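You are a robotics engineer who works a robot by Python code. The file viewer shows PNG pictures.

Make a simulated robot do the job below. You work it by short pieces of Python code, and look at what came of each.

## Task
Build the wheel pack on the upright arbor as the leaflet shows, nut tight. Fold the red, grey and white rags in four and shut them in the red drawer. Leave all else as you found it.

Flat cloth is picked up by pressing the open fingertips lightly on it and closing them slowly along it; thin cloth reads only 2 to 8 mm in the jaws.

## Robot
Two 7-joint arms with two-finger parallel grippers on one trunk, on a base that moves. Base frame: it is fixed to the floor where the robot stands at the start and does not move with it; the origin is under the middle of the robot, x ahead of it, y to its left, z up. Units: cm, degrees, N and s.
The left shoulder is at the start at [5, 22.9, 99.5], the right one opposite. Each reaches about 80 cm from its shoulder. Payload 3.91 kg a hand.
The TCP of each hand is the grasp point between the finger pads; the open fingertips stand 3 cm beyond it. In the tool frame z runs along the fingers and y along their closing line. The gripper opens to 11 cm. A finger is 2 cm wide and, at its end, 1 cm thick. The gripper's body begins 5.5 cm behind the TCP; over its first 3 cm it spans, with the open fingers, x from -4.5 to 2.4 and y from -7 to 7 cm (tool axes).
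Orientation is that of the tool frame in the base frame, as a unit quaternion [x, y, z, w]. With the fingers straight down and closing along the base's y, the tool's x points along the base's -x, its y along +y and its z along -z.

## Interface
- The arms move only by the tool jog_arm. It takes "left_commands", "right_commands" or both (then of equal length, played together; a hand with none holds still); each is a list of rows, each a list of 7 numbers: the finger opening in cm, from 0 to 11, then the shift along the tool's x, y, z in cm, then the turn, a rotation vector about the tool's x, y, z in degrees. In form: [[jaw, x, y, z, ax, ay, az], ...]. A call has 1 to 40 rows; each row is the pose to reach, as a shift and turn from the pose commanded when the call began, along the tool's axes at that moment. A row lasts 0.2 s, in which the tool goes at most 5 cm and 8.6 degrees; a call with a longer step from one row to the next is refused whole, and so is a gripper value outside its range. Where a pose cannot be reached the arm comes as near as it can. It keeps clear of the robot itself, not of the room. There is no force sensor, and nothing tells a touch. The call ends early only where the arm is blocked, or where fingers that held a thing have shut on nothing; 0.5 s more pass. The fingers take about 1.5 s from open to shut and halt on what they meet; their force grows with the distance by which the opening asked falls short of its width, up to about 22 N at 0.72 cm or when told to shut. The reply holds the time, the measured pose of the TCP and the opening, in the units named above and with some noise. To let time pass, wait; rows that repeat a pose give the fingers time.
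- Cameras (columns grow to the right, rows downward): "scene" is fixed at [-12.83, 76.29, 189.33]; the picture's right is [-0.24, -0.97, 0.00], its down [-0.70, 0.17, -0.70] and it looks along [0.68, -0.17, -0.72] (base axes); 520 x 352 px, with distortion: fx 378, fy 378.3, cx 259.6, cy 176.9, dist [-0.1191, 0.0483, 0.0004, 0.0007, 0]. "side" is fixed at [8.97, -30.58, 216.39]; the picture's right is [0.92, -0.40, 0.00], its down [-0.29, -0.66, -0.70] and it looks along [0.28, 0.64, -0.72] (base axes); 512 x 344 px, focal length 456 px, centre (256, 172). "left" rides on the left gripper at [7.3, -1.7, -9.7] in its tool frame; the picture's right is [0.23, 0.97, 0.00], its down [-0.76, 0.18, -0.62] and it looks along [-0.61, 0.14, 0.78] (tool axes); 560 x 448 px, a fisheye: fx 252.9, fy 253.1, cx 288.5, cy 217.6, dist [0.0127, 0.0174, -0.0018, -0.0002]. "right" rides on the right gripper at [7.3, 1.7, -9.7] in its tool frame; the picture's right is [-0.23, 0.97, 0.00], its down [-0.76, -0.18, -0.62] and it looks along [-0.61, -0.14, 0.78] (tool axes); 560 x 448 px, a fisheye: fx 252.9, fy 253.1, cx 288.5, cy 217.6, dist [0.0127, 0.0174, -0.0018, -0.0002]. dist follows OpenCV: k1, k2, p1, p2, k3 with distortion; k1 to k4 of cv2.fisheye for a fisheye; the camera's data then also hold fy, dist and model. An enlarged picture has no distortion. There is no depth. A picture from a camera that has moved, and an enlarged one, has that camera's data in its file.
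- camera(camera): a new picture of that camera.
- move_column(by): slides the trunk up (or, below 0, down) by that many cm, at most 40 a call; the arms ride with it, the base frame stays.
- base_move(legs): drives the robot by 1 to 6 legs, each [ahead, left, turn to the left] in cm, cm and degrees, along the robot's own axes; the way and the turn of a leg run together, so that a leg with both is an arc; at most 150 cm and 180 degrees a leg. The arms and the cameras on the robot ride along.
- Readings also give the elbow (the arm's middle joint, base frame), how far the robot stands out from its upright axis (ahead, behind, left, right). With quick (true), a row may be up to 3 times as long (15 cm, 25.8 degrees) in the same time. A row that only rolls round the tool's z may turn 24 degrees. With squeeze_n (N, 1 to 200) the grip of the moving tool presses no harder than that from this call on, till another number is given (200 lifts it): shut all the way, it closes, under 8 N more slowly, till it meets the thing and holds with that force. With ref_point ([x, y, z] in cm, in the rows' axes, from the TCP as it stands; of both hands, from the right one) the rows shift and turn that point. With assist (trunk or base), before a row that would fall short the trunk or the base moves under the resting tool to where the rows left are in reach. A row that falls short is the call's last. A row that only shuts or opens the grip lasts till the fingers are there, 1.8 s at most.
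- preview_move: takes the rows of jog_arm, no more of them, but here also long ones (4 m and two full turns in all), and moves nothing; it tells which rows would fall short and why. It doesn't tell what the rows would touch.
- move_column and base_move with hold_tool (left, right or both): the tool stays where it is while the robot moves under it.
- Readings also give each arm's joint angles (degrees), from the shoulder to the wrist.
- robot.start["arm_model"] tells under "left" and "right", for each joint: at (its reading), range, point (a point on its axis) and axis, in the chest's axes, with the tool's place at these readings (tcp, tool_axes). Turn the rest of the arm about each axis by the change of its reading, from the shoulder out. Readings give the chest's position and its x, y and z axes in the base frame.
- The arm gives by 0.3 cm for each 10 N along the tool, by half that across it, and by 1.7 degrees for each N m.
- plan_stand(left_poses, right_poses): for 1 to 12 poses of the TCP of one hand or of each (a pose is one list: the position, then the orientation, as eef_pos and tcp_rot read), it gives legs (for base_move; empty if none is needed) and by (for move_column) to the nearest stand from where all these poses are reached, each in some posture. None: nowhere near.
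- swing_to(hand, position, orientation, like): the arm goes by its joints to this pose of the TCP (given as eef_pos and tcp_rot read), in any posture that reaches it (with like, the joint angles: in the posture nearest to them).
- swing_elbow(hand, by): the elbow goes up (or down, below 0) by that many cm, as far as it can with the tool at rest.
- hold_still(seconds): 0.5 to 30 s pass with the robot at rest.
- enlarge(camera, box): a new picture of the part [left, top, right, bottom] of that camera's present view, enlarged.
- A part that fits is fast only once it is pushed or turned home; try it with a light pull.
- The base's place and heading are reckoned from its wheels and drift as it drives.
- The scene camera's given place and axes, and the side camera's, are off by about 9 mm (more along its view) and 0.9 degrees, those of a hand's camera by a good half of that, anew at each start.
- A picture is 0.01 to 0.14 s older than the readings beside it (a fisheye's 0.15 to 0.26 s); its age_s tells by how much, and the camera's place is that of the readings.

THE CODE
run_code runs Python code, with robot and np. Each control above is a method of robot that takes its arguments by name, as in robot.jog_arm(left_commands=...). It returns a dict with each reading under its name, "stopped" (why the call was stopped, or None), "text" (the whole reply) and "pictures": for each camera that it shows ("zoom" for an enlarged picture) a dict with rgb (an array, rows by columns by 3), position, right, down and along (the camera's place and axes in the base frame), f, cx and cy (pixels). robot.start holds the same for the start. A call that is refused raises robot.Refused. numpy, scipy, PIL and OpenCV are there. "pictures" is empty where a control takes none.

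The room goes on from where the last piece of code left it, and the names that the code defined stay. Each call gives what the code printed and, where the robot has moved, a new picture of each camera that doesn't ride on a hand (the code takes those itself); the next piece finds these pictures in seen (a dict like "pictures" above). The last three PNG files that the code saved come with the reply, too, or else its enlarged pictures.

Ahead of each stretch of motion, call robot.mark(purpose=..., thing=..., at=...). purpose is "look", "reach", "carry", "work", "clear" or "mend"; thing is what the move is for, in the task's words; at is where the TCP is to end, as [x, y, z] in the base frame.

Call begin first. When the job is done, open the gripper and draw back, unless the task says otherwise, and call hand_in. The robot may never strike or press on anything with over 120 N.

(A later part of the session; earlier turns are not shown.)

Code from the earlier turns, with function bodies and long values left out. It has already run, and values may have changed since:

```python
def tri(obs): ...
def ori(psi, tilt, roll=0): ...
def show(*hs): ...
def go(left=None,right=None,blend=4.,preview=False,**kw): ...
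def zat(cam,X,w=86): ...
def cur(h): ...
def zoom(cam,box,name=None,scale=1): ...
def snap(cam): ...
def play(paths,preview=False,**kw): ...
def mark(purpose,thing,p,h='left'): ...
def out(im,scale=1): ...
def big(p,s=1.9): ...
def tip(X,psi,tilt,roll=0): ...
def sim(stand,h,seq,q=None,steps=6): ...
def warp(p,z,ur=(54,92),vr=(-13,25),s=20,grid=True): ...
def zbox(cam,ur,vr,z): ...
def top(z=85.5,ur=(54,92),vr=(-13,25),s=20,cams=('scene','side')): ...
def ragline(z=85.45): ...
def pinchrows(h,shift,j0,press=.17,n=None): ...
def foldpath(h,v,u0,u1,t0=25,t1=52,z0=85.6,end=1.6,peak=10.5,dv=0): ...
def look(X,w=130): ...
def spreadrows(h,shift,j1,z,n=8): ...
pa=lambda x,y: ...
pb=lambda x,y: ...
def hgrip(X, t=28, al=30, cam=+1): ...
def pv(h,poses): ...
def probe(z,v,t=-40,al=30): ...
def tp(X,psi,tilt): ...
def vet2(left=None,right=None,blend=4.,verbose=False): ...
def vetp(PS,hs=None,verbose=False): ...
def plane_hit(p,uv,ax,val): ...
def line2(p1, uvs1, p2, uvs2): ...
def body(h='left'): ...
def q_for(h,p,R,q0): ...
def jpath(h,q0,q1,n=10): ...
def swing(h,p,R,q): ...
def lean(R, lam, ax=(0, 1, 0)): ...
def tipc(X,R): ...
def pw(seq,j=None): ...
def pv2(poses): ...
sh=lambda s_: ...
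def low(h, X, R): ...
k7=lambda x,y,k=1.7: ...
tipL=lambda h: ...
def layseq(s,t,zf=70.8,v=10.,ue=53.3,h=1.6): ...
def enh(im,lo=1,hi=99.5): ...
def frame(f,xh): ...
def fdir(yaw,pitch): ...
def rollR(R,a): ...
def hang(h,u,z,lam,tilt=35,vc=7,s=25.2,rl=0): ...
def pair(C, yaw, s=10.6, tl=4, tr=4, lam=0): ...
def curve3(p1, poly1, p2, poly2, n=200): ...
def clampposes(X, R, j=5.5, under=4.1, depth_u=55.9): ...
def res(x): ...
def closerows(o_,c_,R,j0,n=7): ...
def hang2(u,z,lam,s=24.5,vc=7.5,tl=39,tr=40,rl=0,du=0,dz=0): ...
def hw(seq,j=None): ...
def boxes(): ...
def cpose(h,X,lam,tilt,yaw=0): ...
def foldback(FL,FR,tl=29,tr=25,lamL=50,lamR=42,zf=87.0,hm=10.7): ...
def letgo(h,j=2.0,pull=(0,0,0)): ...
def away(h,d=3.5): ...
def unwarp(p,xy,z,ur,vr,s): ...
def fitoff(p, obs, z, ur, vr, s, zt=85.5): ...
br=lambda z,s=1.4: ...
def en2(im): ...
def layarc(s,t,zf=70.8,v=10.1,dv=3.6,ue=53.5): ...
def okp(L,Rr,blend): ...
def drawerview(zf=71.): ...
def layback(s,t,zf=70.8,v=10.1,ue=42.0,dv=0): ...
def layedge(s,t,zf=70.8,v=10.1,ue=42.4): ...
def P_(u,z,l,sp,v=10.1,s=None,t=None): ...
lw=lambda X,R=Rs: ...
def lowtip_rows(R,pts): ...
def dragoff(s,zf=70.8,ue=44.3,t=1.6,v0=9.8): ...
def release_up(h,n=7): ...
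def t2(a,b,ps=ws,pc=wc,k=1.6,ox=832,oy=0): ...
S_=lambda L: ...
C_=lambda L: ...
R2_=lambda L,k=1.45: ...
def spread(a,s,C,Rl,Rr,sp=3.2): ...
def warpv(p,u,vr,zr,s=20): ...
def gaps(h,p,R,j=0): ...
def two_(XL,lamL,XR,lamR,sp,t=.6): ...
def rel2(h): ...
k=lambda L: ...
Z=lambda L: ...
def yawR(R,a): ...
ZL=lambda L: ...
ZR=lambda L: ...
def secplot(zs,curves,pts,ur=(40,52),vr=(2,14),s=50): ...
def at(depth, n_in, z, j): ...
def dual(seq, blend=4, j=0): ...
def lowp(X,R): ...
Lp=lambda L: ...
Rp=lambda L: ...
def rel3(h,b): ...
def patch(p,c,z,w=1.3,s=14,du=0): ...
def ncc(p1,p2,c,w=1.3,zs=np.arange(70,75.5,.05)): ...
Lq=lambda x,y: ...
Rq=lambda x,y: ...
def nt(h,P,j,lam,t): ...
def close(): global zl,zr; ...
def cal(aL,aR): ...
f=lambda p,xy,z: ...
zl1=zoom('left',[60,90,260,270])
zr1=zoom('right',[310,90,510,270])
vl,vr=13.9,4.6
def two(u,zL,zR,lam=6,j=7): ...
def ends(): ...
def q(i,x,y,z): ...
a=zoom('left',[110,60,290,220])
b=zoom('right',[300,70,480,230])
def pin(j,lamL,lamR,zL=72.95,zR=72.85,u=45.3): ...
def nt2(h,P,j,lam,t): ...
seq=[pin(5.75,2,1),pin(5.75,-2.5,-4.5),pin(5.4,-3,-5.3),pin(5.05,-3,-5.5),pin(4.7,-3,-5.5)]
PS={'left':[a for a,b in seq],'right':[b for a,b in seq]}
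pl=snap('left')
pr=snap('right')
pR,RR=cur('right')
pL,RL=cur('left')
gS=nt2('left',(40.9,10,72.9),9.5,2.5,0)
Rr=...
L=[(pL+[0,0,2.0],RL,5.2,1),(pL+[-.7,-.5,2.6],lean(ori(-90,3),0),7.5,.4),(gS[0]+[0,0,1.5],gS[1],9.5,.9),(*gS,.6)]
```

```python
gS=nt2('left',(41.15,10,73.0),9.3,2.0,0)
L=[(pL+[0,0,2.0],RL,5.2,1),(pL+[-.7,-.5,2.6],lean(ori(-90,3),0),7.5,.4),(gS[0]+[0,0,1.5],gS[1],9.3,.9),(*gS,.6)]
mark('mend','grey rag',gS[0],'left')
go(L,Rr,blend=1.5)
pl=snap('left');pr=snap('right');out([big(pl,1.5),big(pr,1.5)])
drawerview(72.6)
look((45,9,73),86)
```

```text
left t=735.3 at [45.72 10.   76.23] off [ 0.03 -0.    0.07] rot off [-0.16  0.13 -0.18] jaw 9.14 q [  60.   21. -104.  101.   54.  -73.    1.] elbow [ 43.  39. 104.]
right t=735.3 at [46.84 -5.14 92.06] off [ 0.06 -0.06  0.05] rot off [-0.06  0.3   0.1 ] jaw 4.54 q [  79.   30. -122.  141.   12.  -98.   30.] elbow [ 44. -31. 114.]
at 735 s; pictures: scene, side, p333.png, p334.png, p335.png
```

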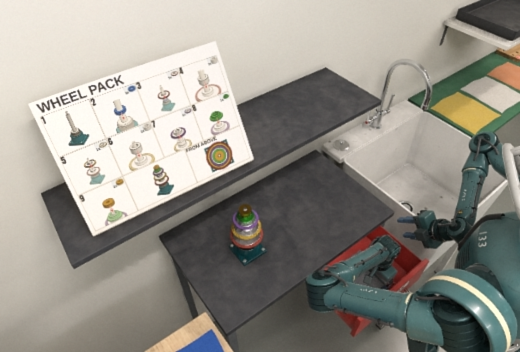

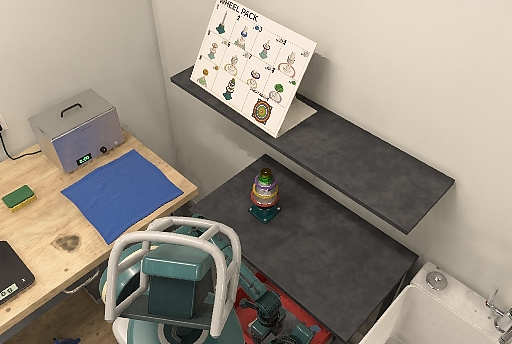

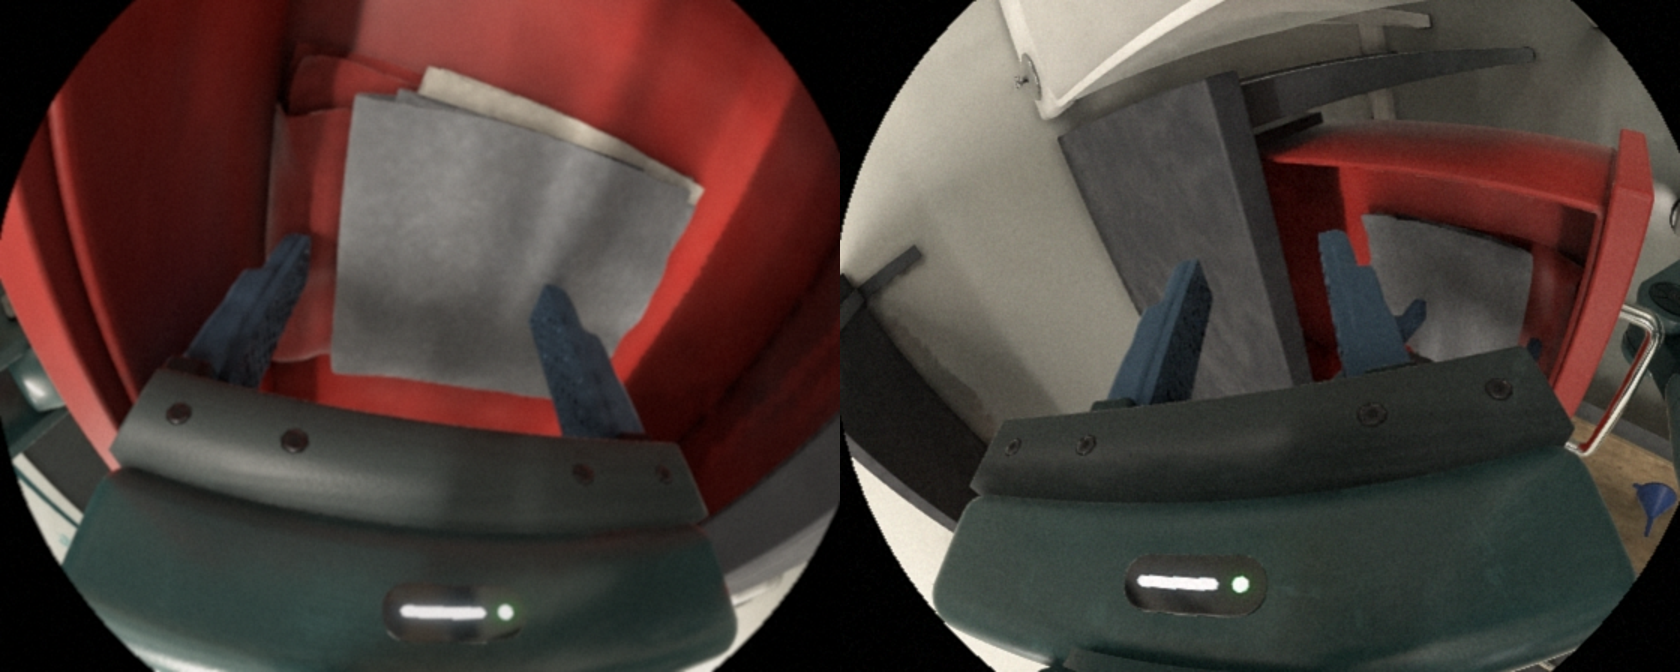

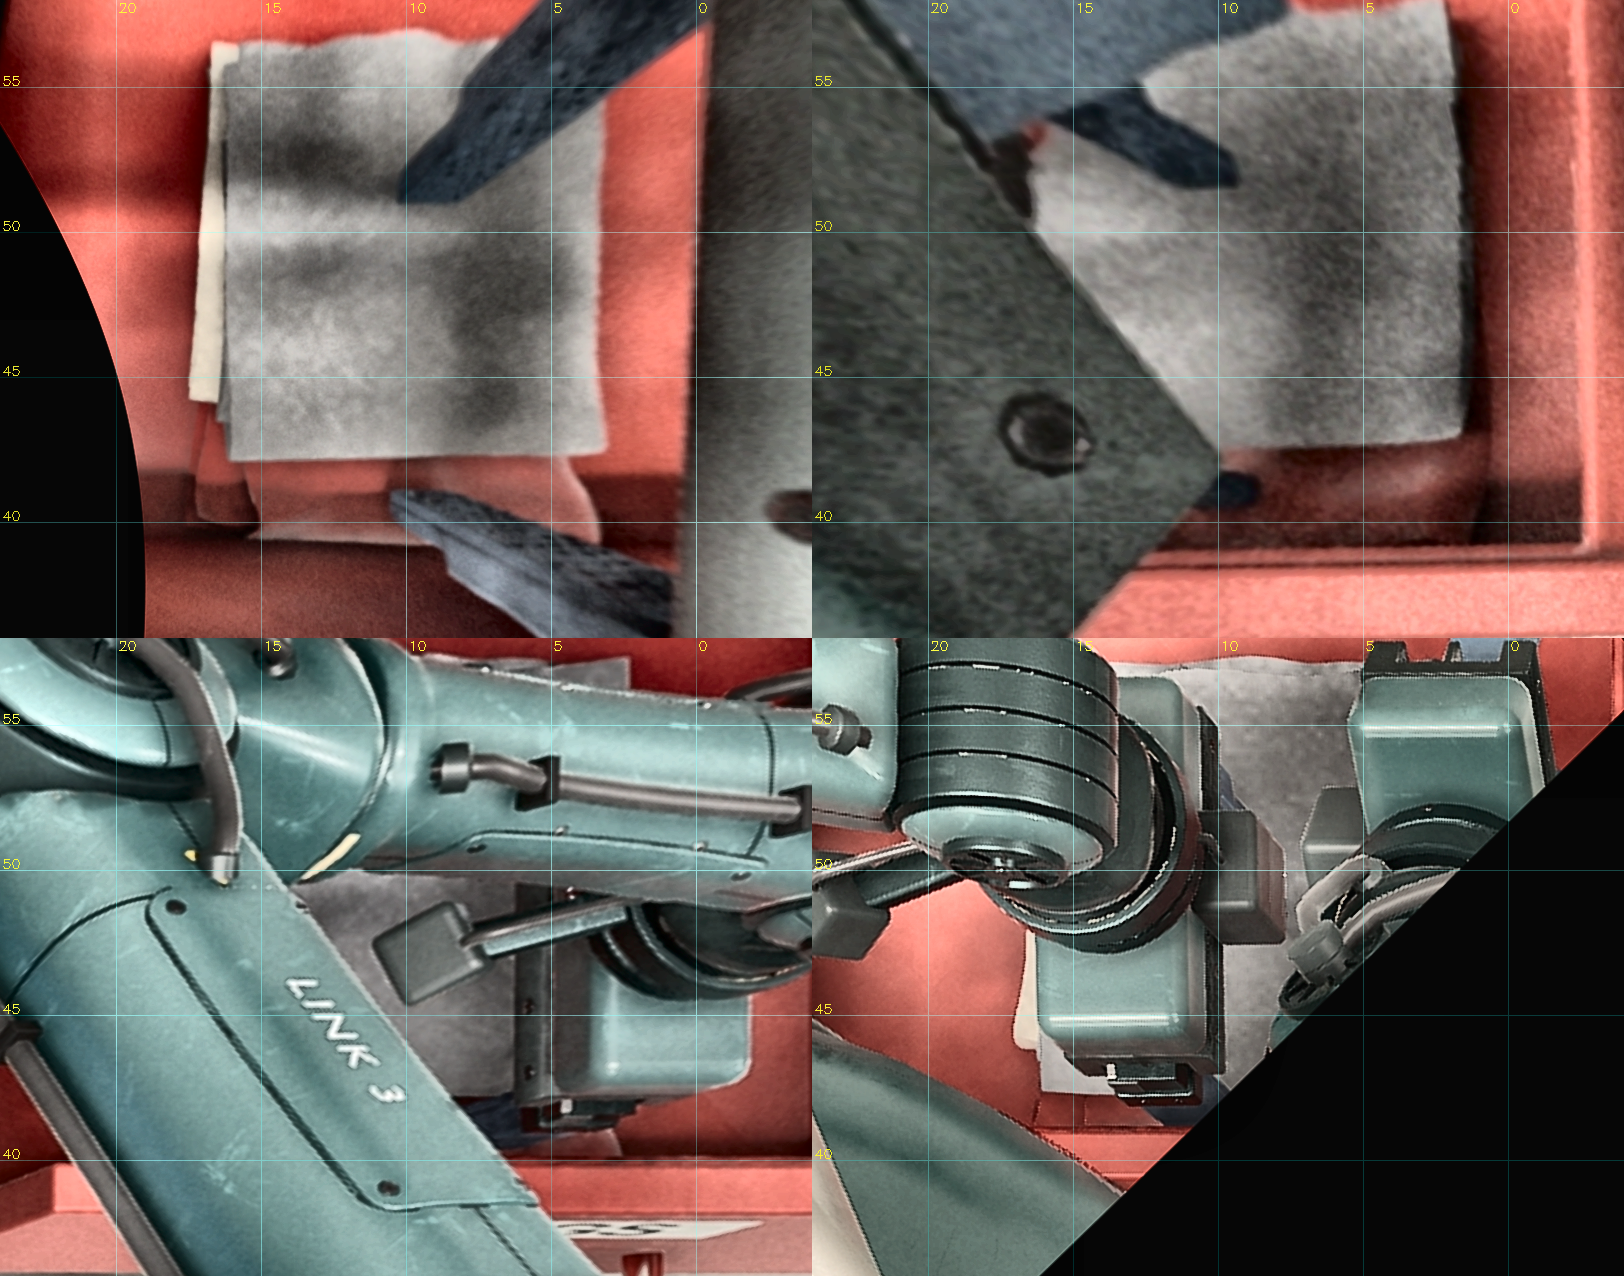

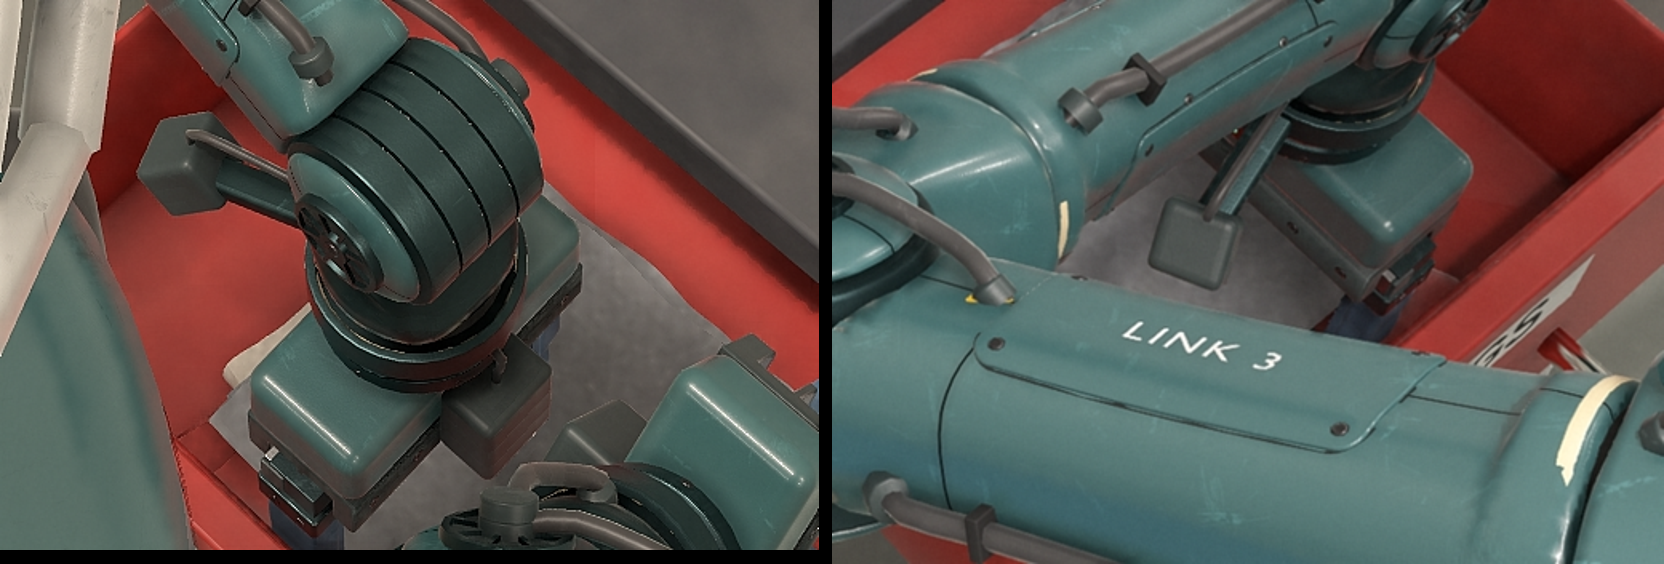

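```python
def nf(un,zn,uf,zf,v=10):
    j=float(np.hypot(uf-un,zf-zn));return nt2('left',(un,v,zn),j,float(np.degrees(np.arctan2(zf-zn,uf-un))),0)
rows=[nf(41.35,72.4,50.3,72.75),nf(41.55,71.85,50.15,72.3),nf(41.95,71.8,50.15,72.25),nf(42.4,71.8,50.15,72.25),nf(42.85,71.85,50.15,72.25),nf(43.25,71.95,50.15,72.25)]
print([gaps('left',*r_)['front'] for r_ in rows])
play({'left':rows});show('left')
pl=snap('left');pr=snap('right');out([big(pl,1.5),big(pr,1.5)])
zl=zoom('left',[200,30,420,260]);zr=zoom('right',[340,125,490,255]);out([en2(big(zl,1.5)),en2(big(zr,1.5))])
```

```text
[np.float64(1.4), np.float64(1.5), np.float64(1.7), np.float64(1.9), np.float64(2.1), np.float64(2.5)]
left t=736.7 at [46.6  10.   75.14] off [0.03 0.   0.04] rot off [-0.16  0.2  -0.18] jaw 6.86 q [  59.   20. -104.   98.   53.  -72.   -0.] elbow [ 43.  38. 104.]
at 737 s; pictures: scene, side, p336.png, p337.png
```

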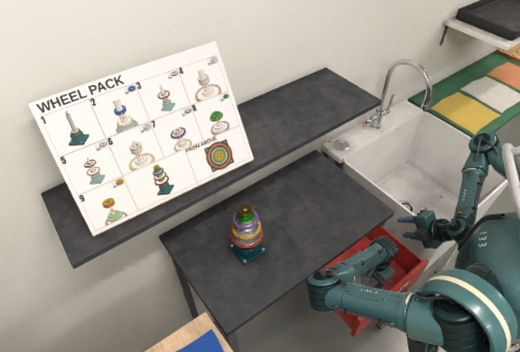

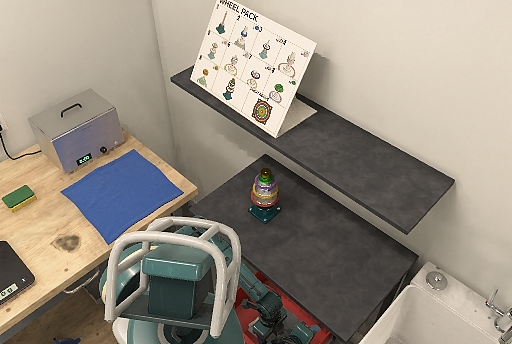

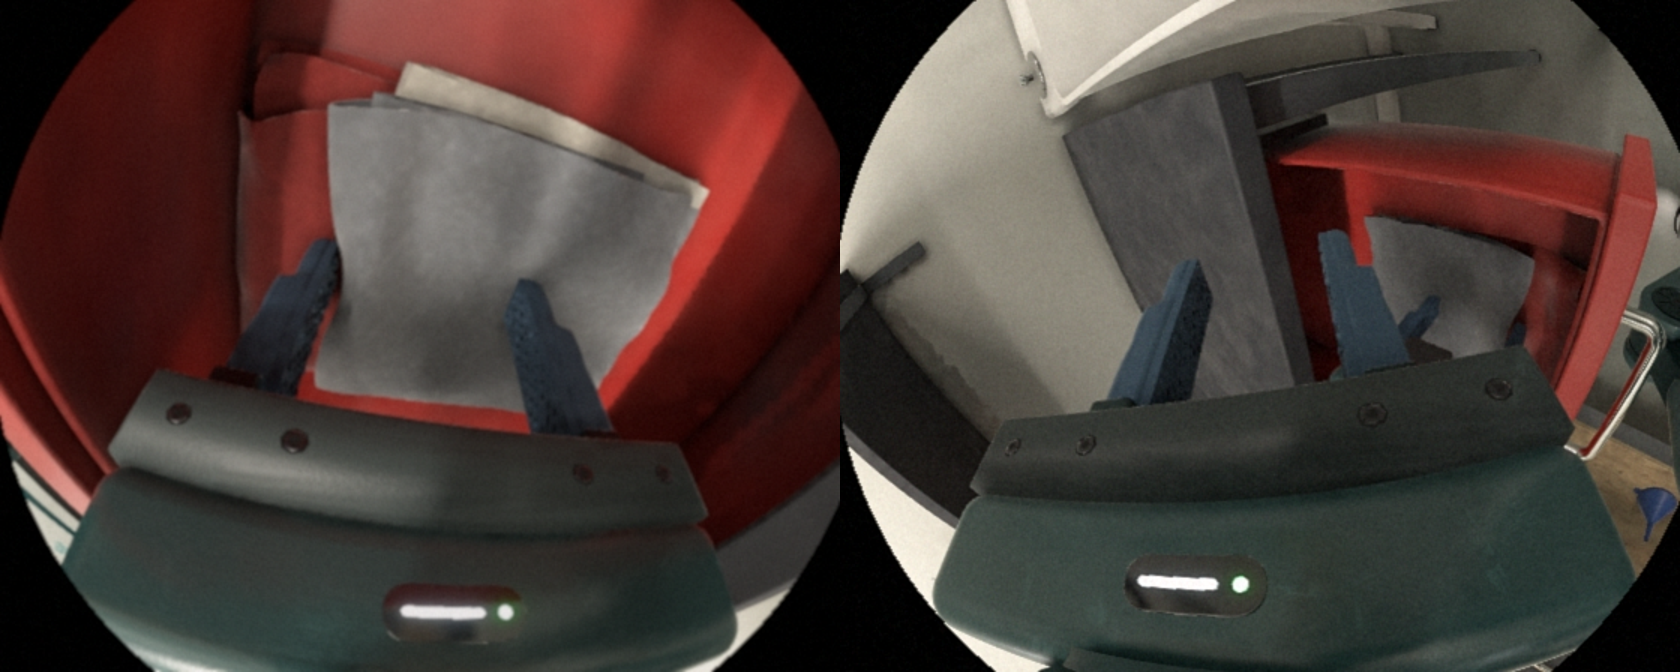

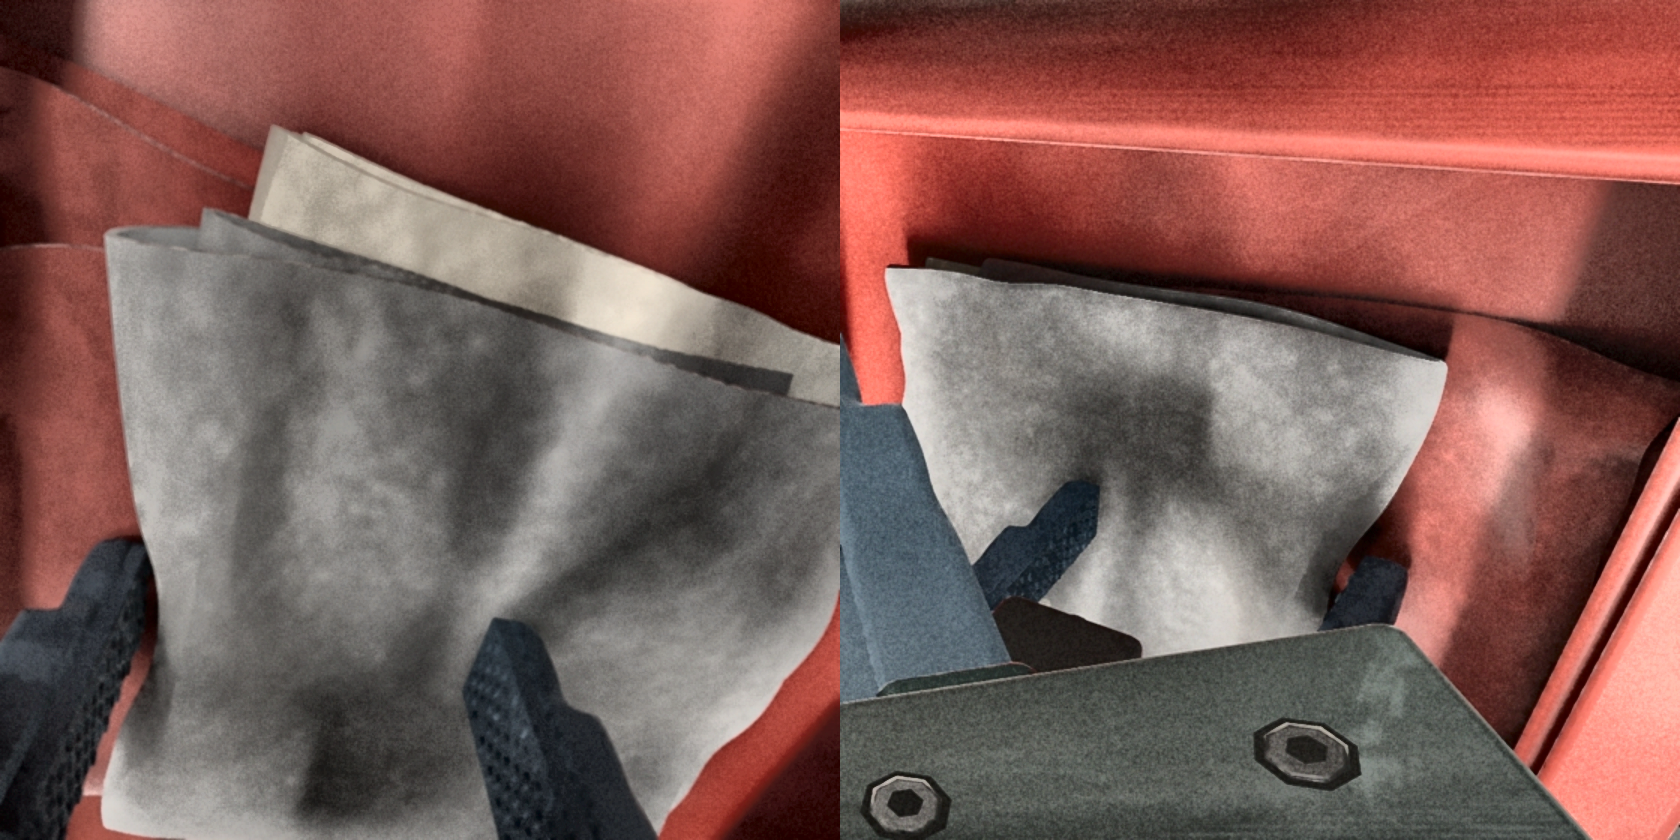

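```python
rows=[nf(43.55,72.35,50.15,72.25),nf(43.9,72.75,50.15,72.25),nf(44.4,72.95,50.15,72.25),nf(45.0,72.95,50.15,72.25),nf(45.5,72.9,50.15,72.25)]
print([(gaps('left',*r_)['front'],gaps('left',*r_)['table']) for r_ in rows])
play({'left':rows});show('left')
pl=snap('left');pr=snap('right');out([big(pl,1.5),big(pr,1.5)])
zl=zoom('left',[170,30,400,270]);zr=zoom('right',[340,125,490,255]);out([en2(big(zl,1.5)),en2(big(zr,1.5))])
```

```text
[(np.float64(3.2), np.float64(4.0)), (np.float64(3.9), np.float64(2.9)), (np.float64(4.5), np.float64(2.1)), (np.float64(5.0), np.float64(1.7)), (np.float64(5.3), np.float64(1.4))]
left t=738.2 at [48.32 10.   75.56] off [ 0.08 -0.    0.02] rot off [ 0.    0.09 -0.04] jaw 4.58 q [  60.   19. -100.   89.   69.  -73.  -13.] elbow [ 43.  37. 104.]
at 738 s; pictures: scene, side, p338.png, p339.png
```

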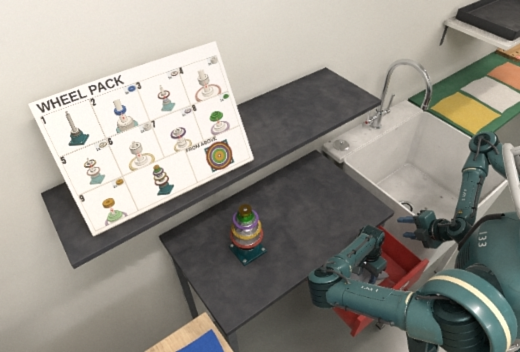

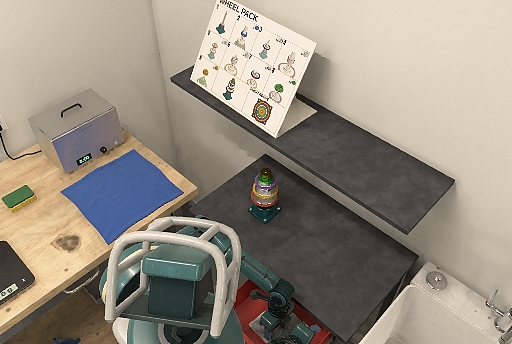

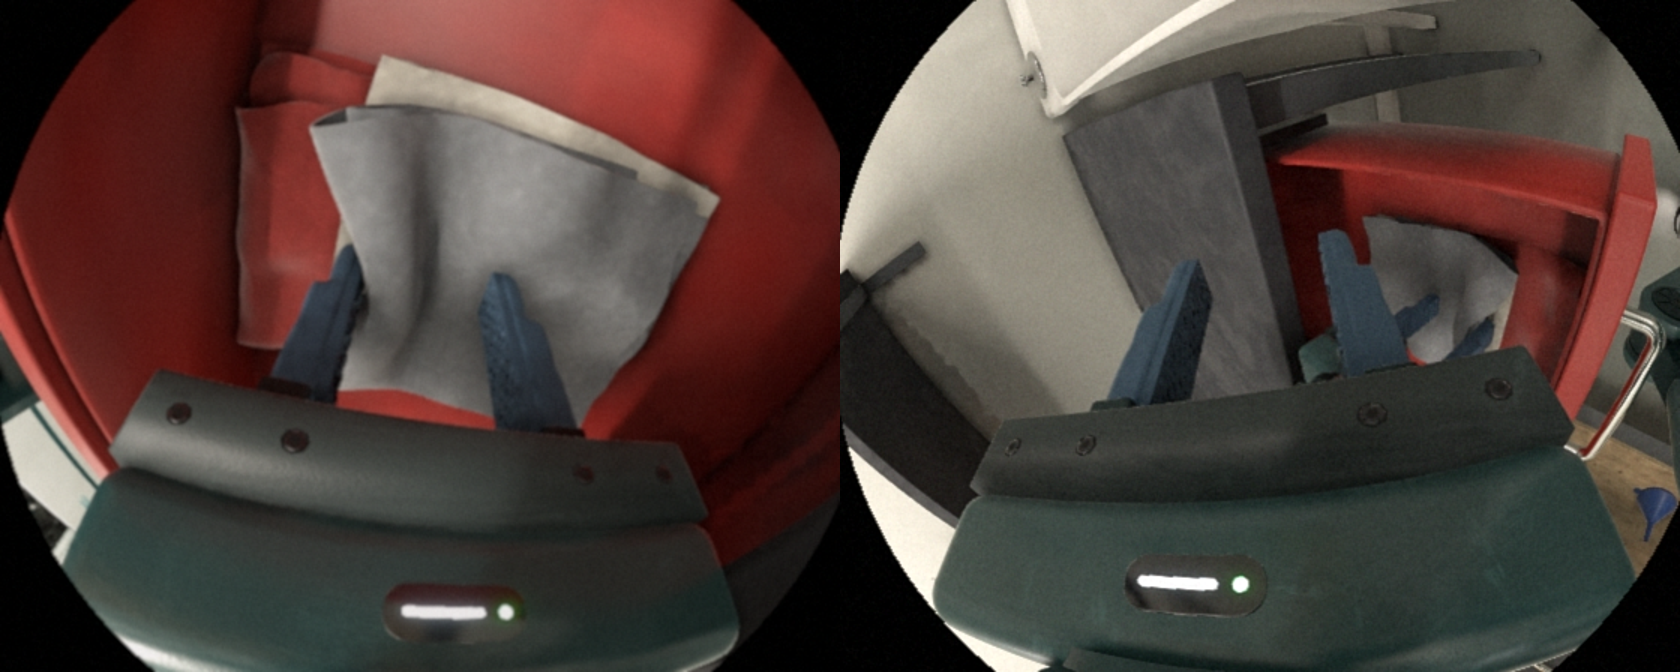

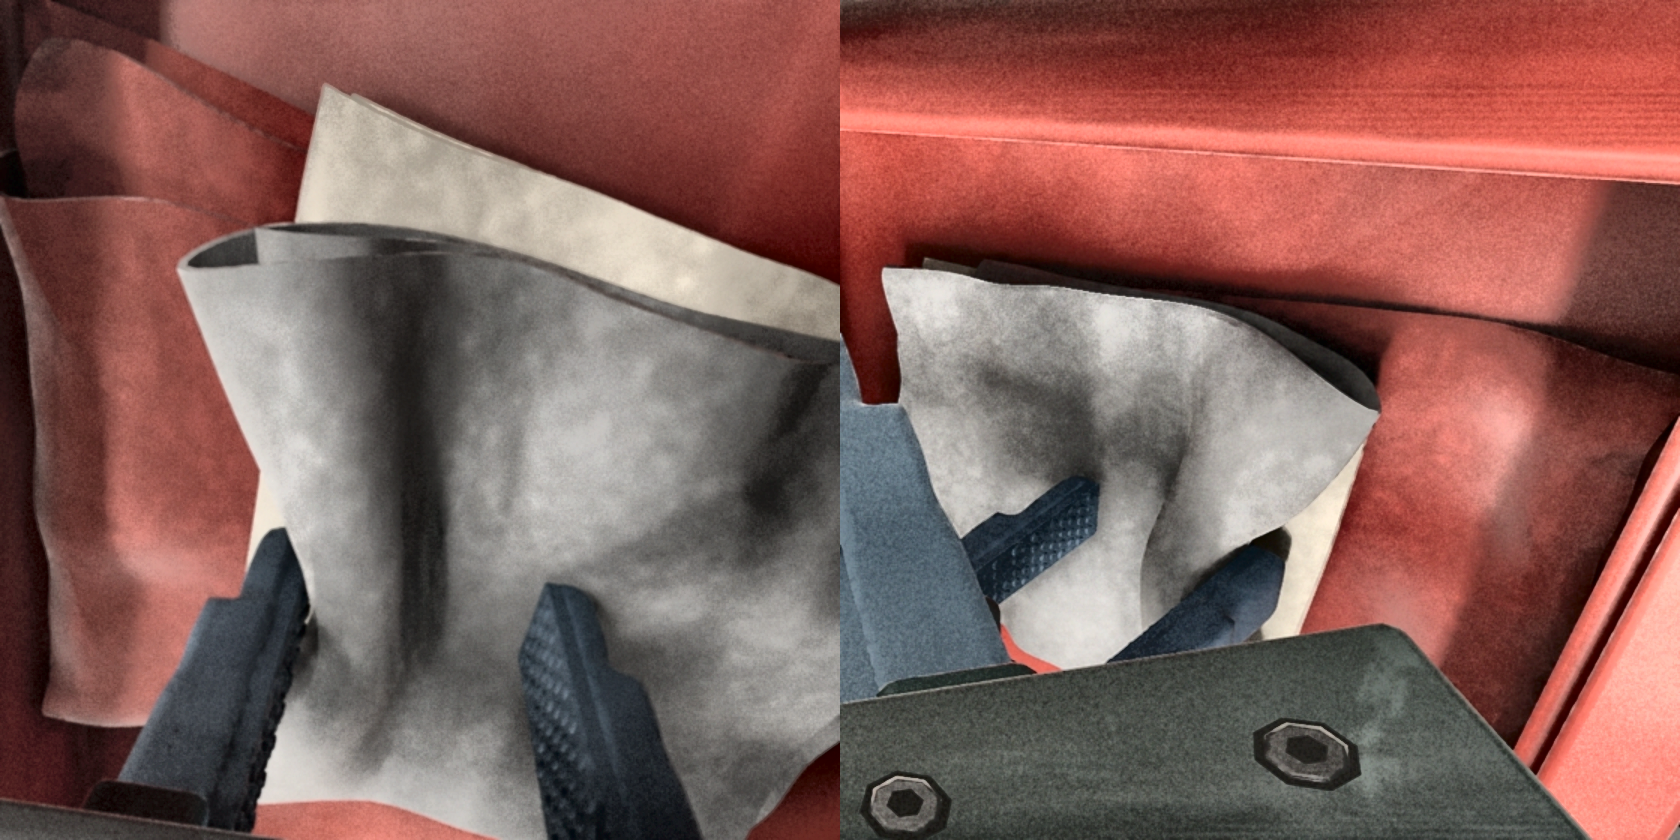

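```python
rows=[nf(46.15,72.8,49.95,72.4),nf(46.75,72.75,49.7,72.5),nf(47.3,72.75,49.4,72.6),nf(47.75,72.8,49.15,72.72),nt2('left',(48.45,10,72.9),0,-3,0)]
print([gaps('left',*r_)['table'] for r_ in rows])
play({'left':rows});show('left')
zl=zoom('left',[170,30,400,270]);zr=zoom('right',[340,125,490,255]);out([en2(big(zl,1.5)),en2(big(zr,1.5))])
```

```text
[np.float64(1.6), np.float64(1.7), np.float64(1.8), np.float64(1.8), np.float64(1.9)]
left t=739.5 at [48.66  9.99 75.94] off [ 0.06 -0.01  0.05] rot off [ 0.04 -0.11 -0.18] jaw 0.67 q [  60.   20. -101.   92.   63.  -72.   -9.] elbow [ 43.  38. 105.]
at 740 s; pictures: scene, side, p340.png
```

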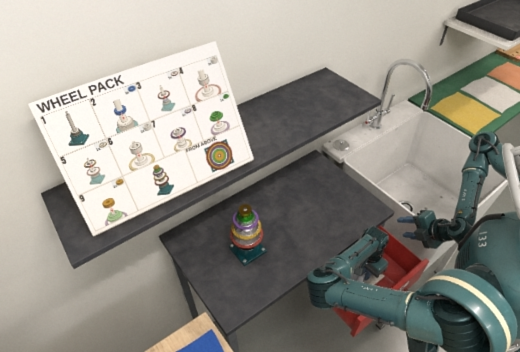

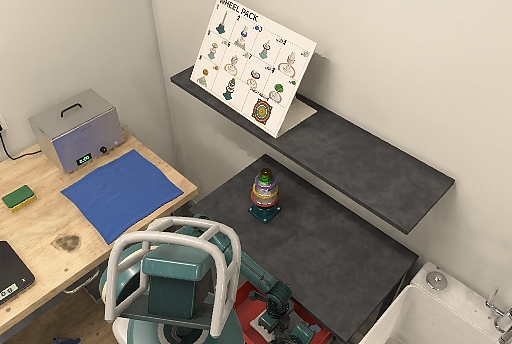

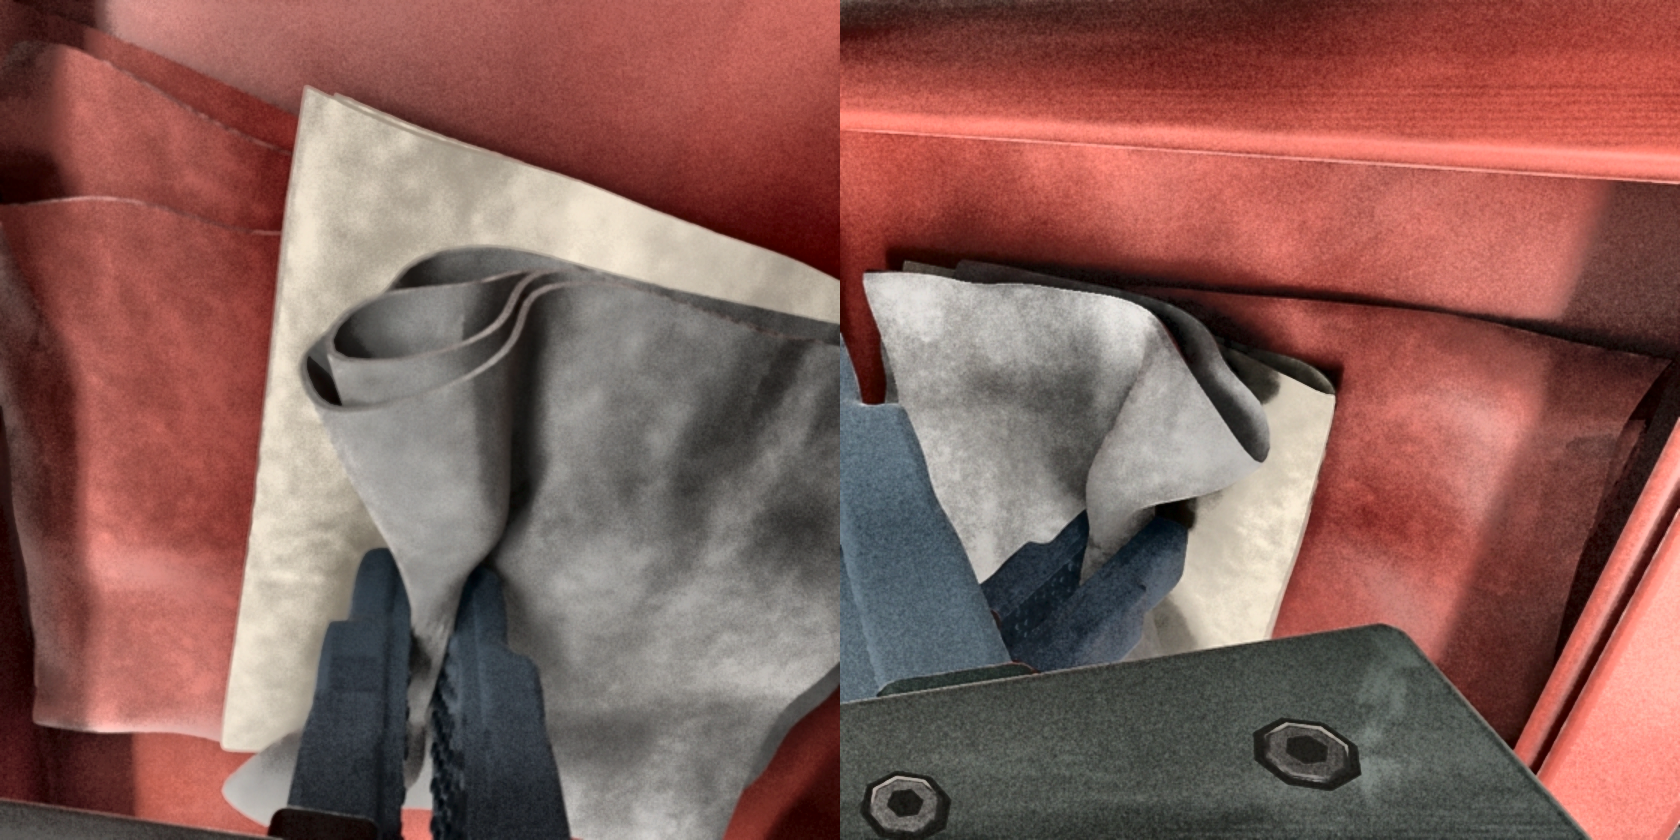

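```python
p,R=cur('left')
L=[(p+[-.3,0,4],lean(ori(-90,0),0),0,1.6),(*tipc((48,10,86),lean(ori(-90,2),6)),0,2.6),(*tipc((50.5,10,93.5),lean(ori(-90,3),8)),0,2.4)]
vet2(L,None,blend=3);ok=okp(L,None,3)
if ok:
    mark('mend','grey rag',L[-1][0],'left')
    go(L,None,blend=3)
    pl=snap('left');pr=snap('right');out([big(pl,1.5),big(pr,1.5)])
    gs=zat('side',(51,9,86),100);gc=zat('scene',(51,9,86),100);out([big(gs,1.6),big(gc,1.6)])
```

```text
left 11 rows {'ik': (-0.0, 10), 'table': (2.1, 0)} q range [  61.   20. -101.   94.   61.  -88.   -7.] [ 79.  27. -89. 117.  72. -73.   4.]
hand-hand 7.1 at row 5
every row is in reach
left t=742.2 at [50.15 10.17 96.5 ] off [0.07 0.02 0.04] rot off [ 0.23 -0.2  -0.13] jaw 0.6 q [ 80.  26. -90. 117.  72. -88.   2.] elbow [ 45.  41. 115.]
at 743 s; pictures: scene, side, p341.png, p342.png
```

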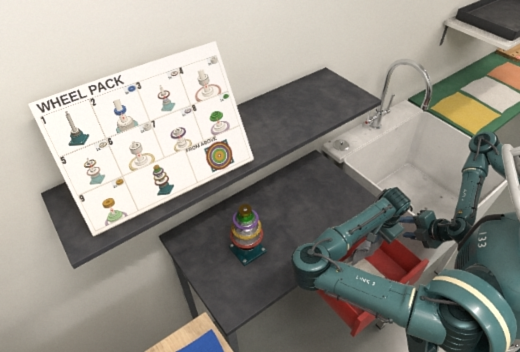

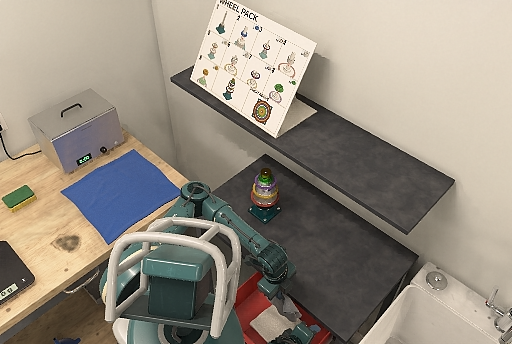

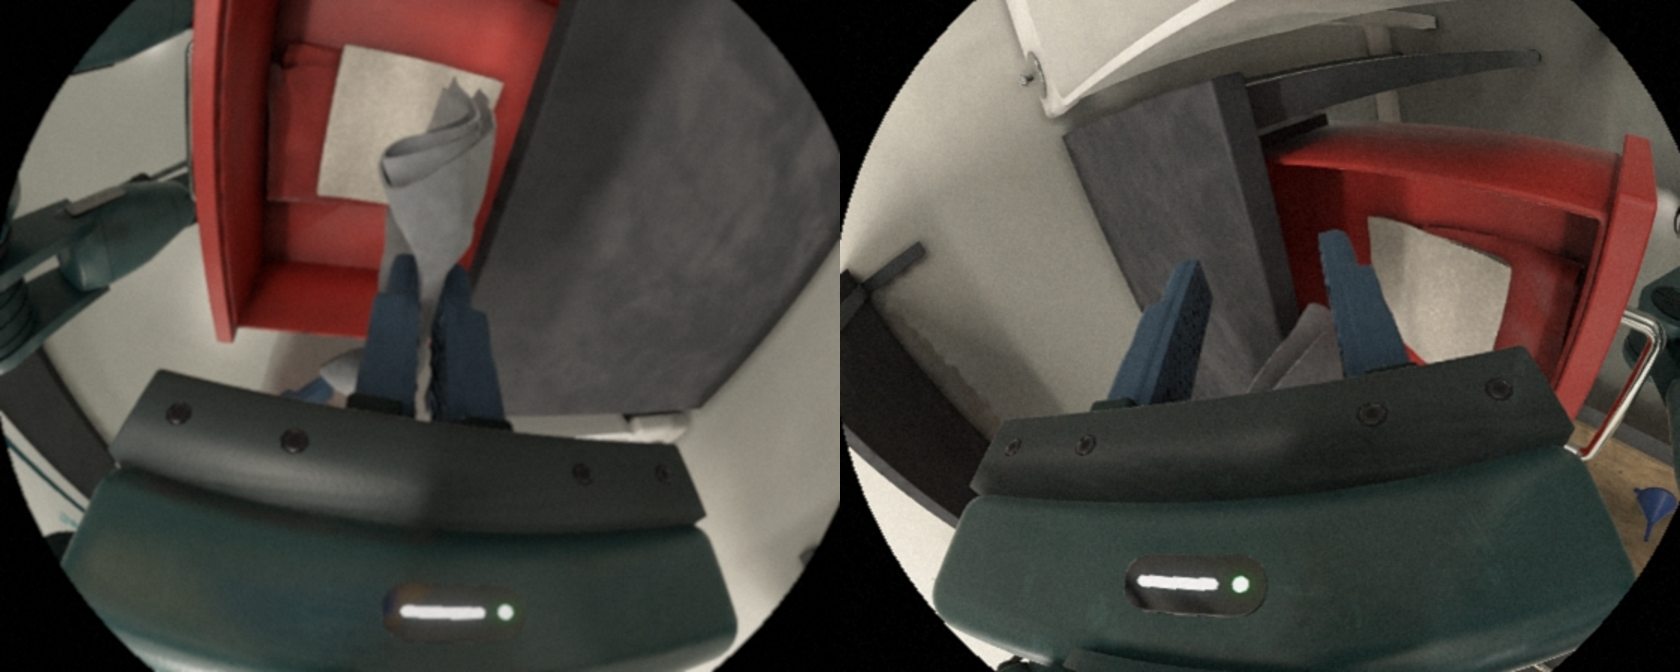

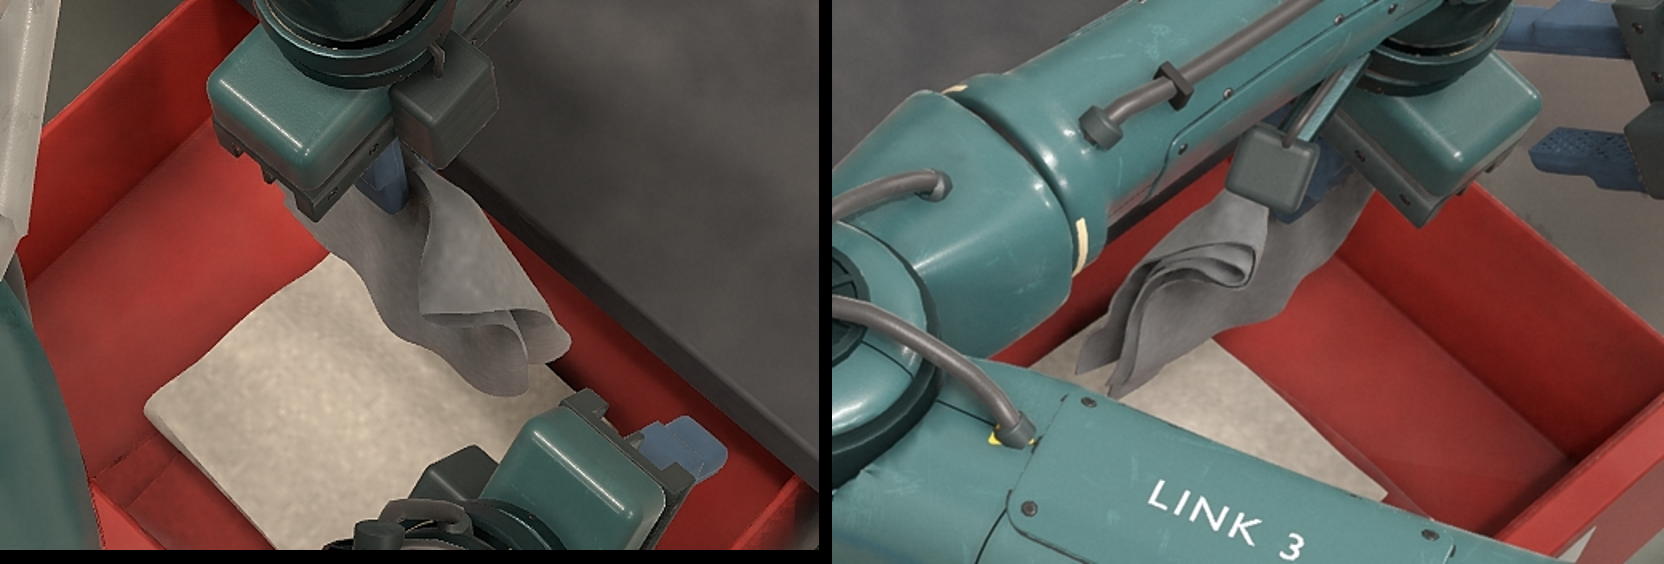

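```python
zl=zoom('left',[235,35,375,215]);gc=zat('scene',(52,12,87),70);gs=zat('side',(52,7,87),70)
out([en2(big(zl,1.45)),en2(big(gc,1.55))]);out(en2(big(gs,1.9)))
```

```text
at 743 s; pictures: p343.png, p344.png
```

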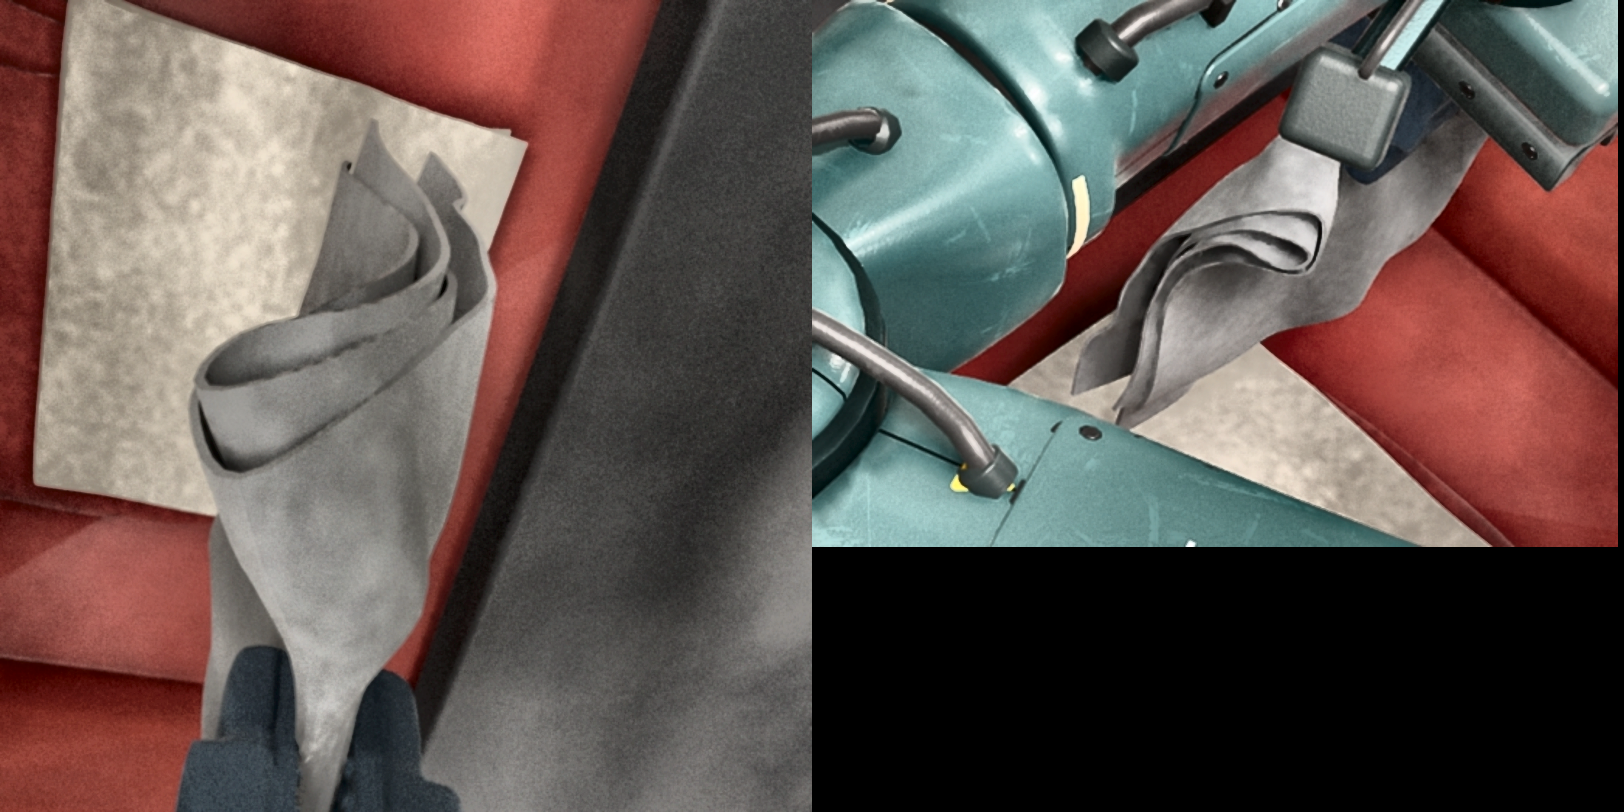

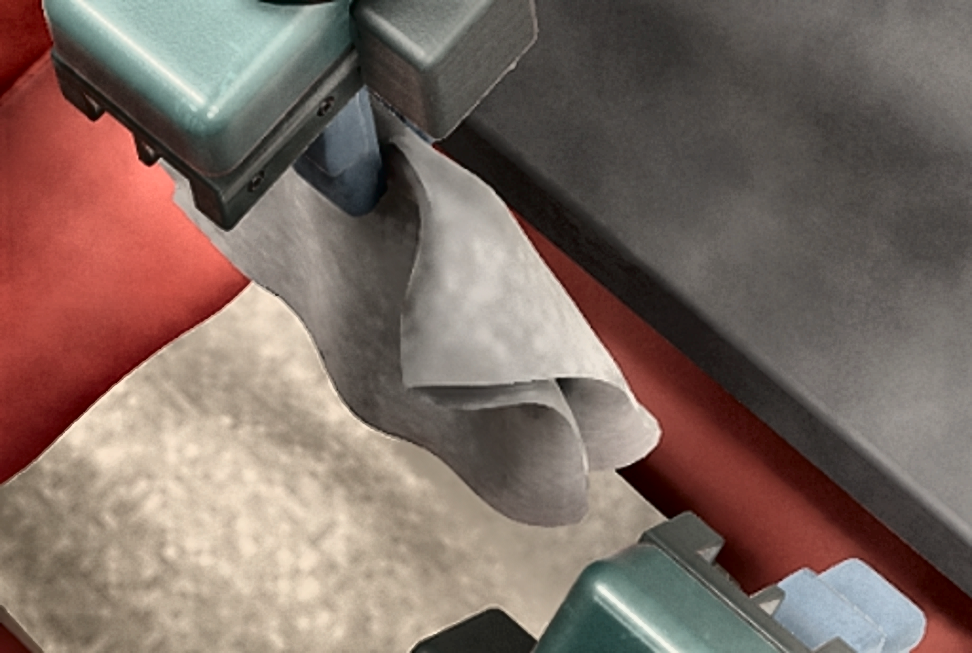

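```python
a_=lambda x,y:(x/1.45,y/1.45);c_=lambda x,y:((x-812)/1.55,y/1.55);s_=lambda x,y:(x/1.9,y/1.9)
for n,A in(('c1',(432,153)),('c2',(373,120)),('c3',(346,163)),('c4',(465,198))):
    for m,C in(('far',(1073,393)),('mid',(1116,408)),('near',(1120,427))):
        print(n,m,*tri([(zl,a_(*A)),(gc,c_(*C))]))
print('loop tip',tri([(zl,a_(195,410)),(gc,c_(1312,265))]))
pr=snap('right');zr=zoom('right',[255,180,365,280]);out(en2(big(zr,1.5)))
print('right far',tri([(gs,s_(655,440)),(pr,((1318-840)/1.5,304/1.5))]))
```

```text
c1 far [52.46 16.64 84.56] [0.1 0.1]
c1 mid [51.61 16.66 85.68] [0.66 0.66]
c1 near [51.57 16.59 84.97] [0.87 0.87]
c2 far [51.63 17.04 85.39] [0.46 0.46]
c2 mid [50.91 16.95 86.14] [0.12 0.12]
c2 near [50.87 16.86 85.34] [0.32 0.32]
c3 far [51.73 16.33 84.3 ] [0.71 0.71]
c3 mid [51.04 16.22 84.95] [0.12 0.12]
c3 near [51.02 16.09 84.03] [0.07 0.07]
c4 far [53.22 15.99 83.51] [0.49 0.49]
c4 mid [52.24 16.13 84.95] [1.03 1.03]
c4 near [52.19 16.07 84.3 ] [1.26 1.26]
loop tip (array([48.08, 14.42, 94.37]), array([0.04, 0.04]))
right far (array([54.15,  3.64, 83.23]), array([0.02, 0.02]))
at 743 s; pictures: p345.png
```

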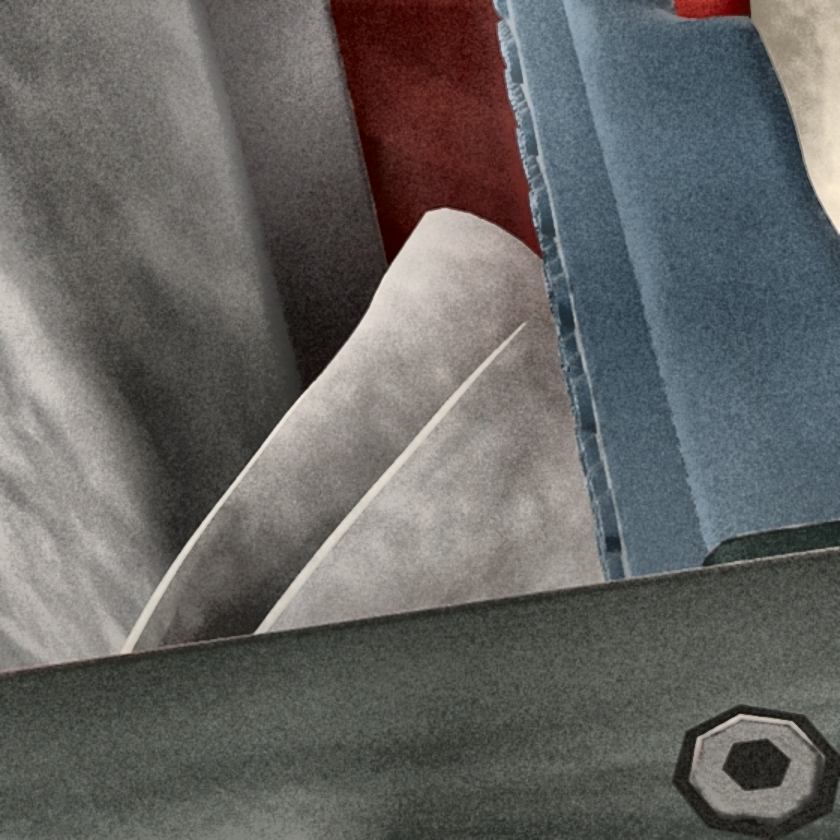

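```python
print('near tube end',[plane_hit(gs,s_(560,525),1,v) for v in(3,4)])
L=[(*tipc((52,10,97.5),ori(-50,2)),0,4),(*tipc((55,10,98),ori(20,2)),0,4),(*tipc((55.5,10,97),ori(90,0)),0,4),(*tipc((55.5,10,92.5),ori(90,0)),0,2),(*tipc((59.5,10,90),ori(90,0)),0,1.8),(*tipc((62.8,10,86.9),ori(90,0)),0,1.3)]
vet2(L,None,blend=1.5,verbose=False);ok=okp(L,None,1.5)
```

```text
near tube end [array([49.86,  3.  , 86.4 ]), array([51.41,  4.  , 82.65])]
left 36 rows {'ik': (-0.0, 35), 'table.f': (1.6, 35)} q range [  70.   16.  -89.   77.   71. -101.    4.] [ 81.  26. -76. 117.  83. -88. 167.]
hand-hand 9.2 at row 1
left hand would fall short: row 28, 29, 30, 31, 32, 33, 34, 35, 36 (row 28: joint 7 at its end (1 is at the shoulder); short by 0.1 cm and 20.0 degrees; another posture of the arm reaches the last pose; with assist the robot looks for a place from which the rows are in reach)
at 743 s; pictures: scene, side
```

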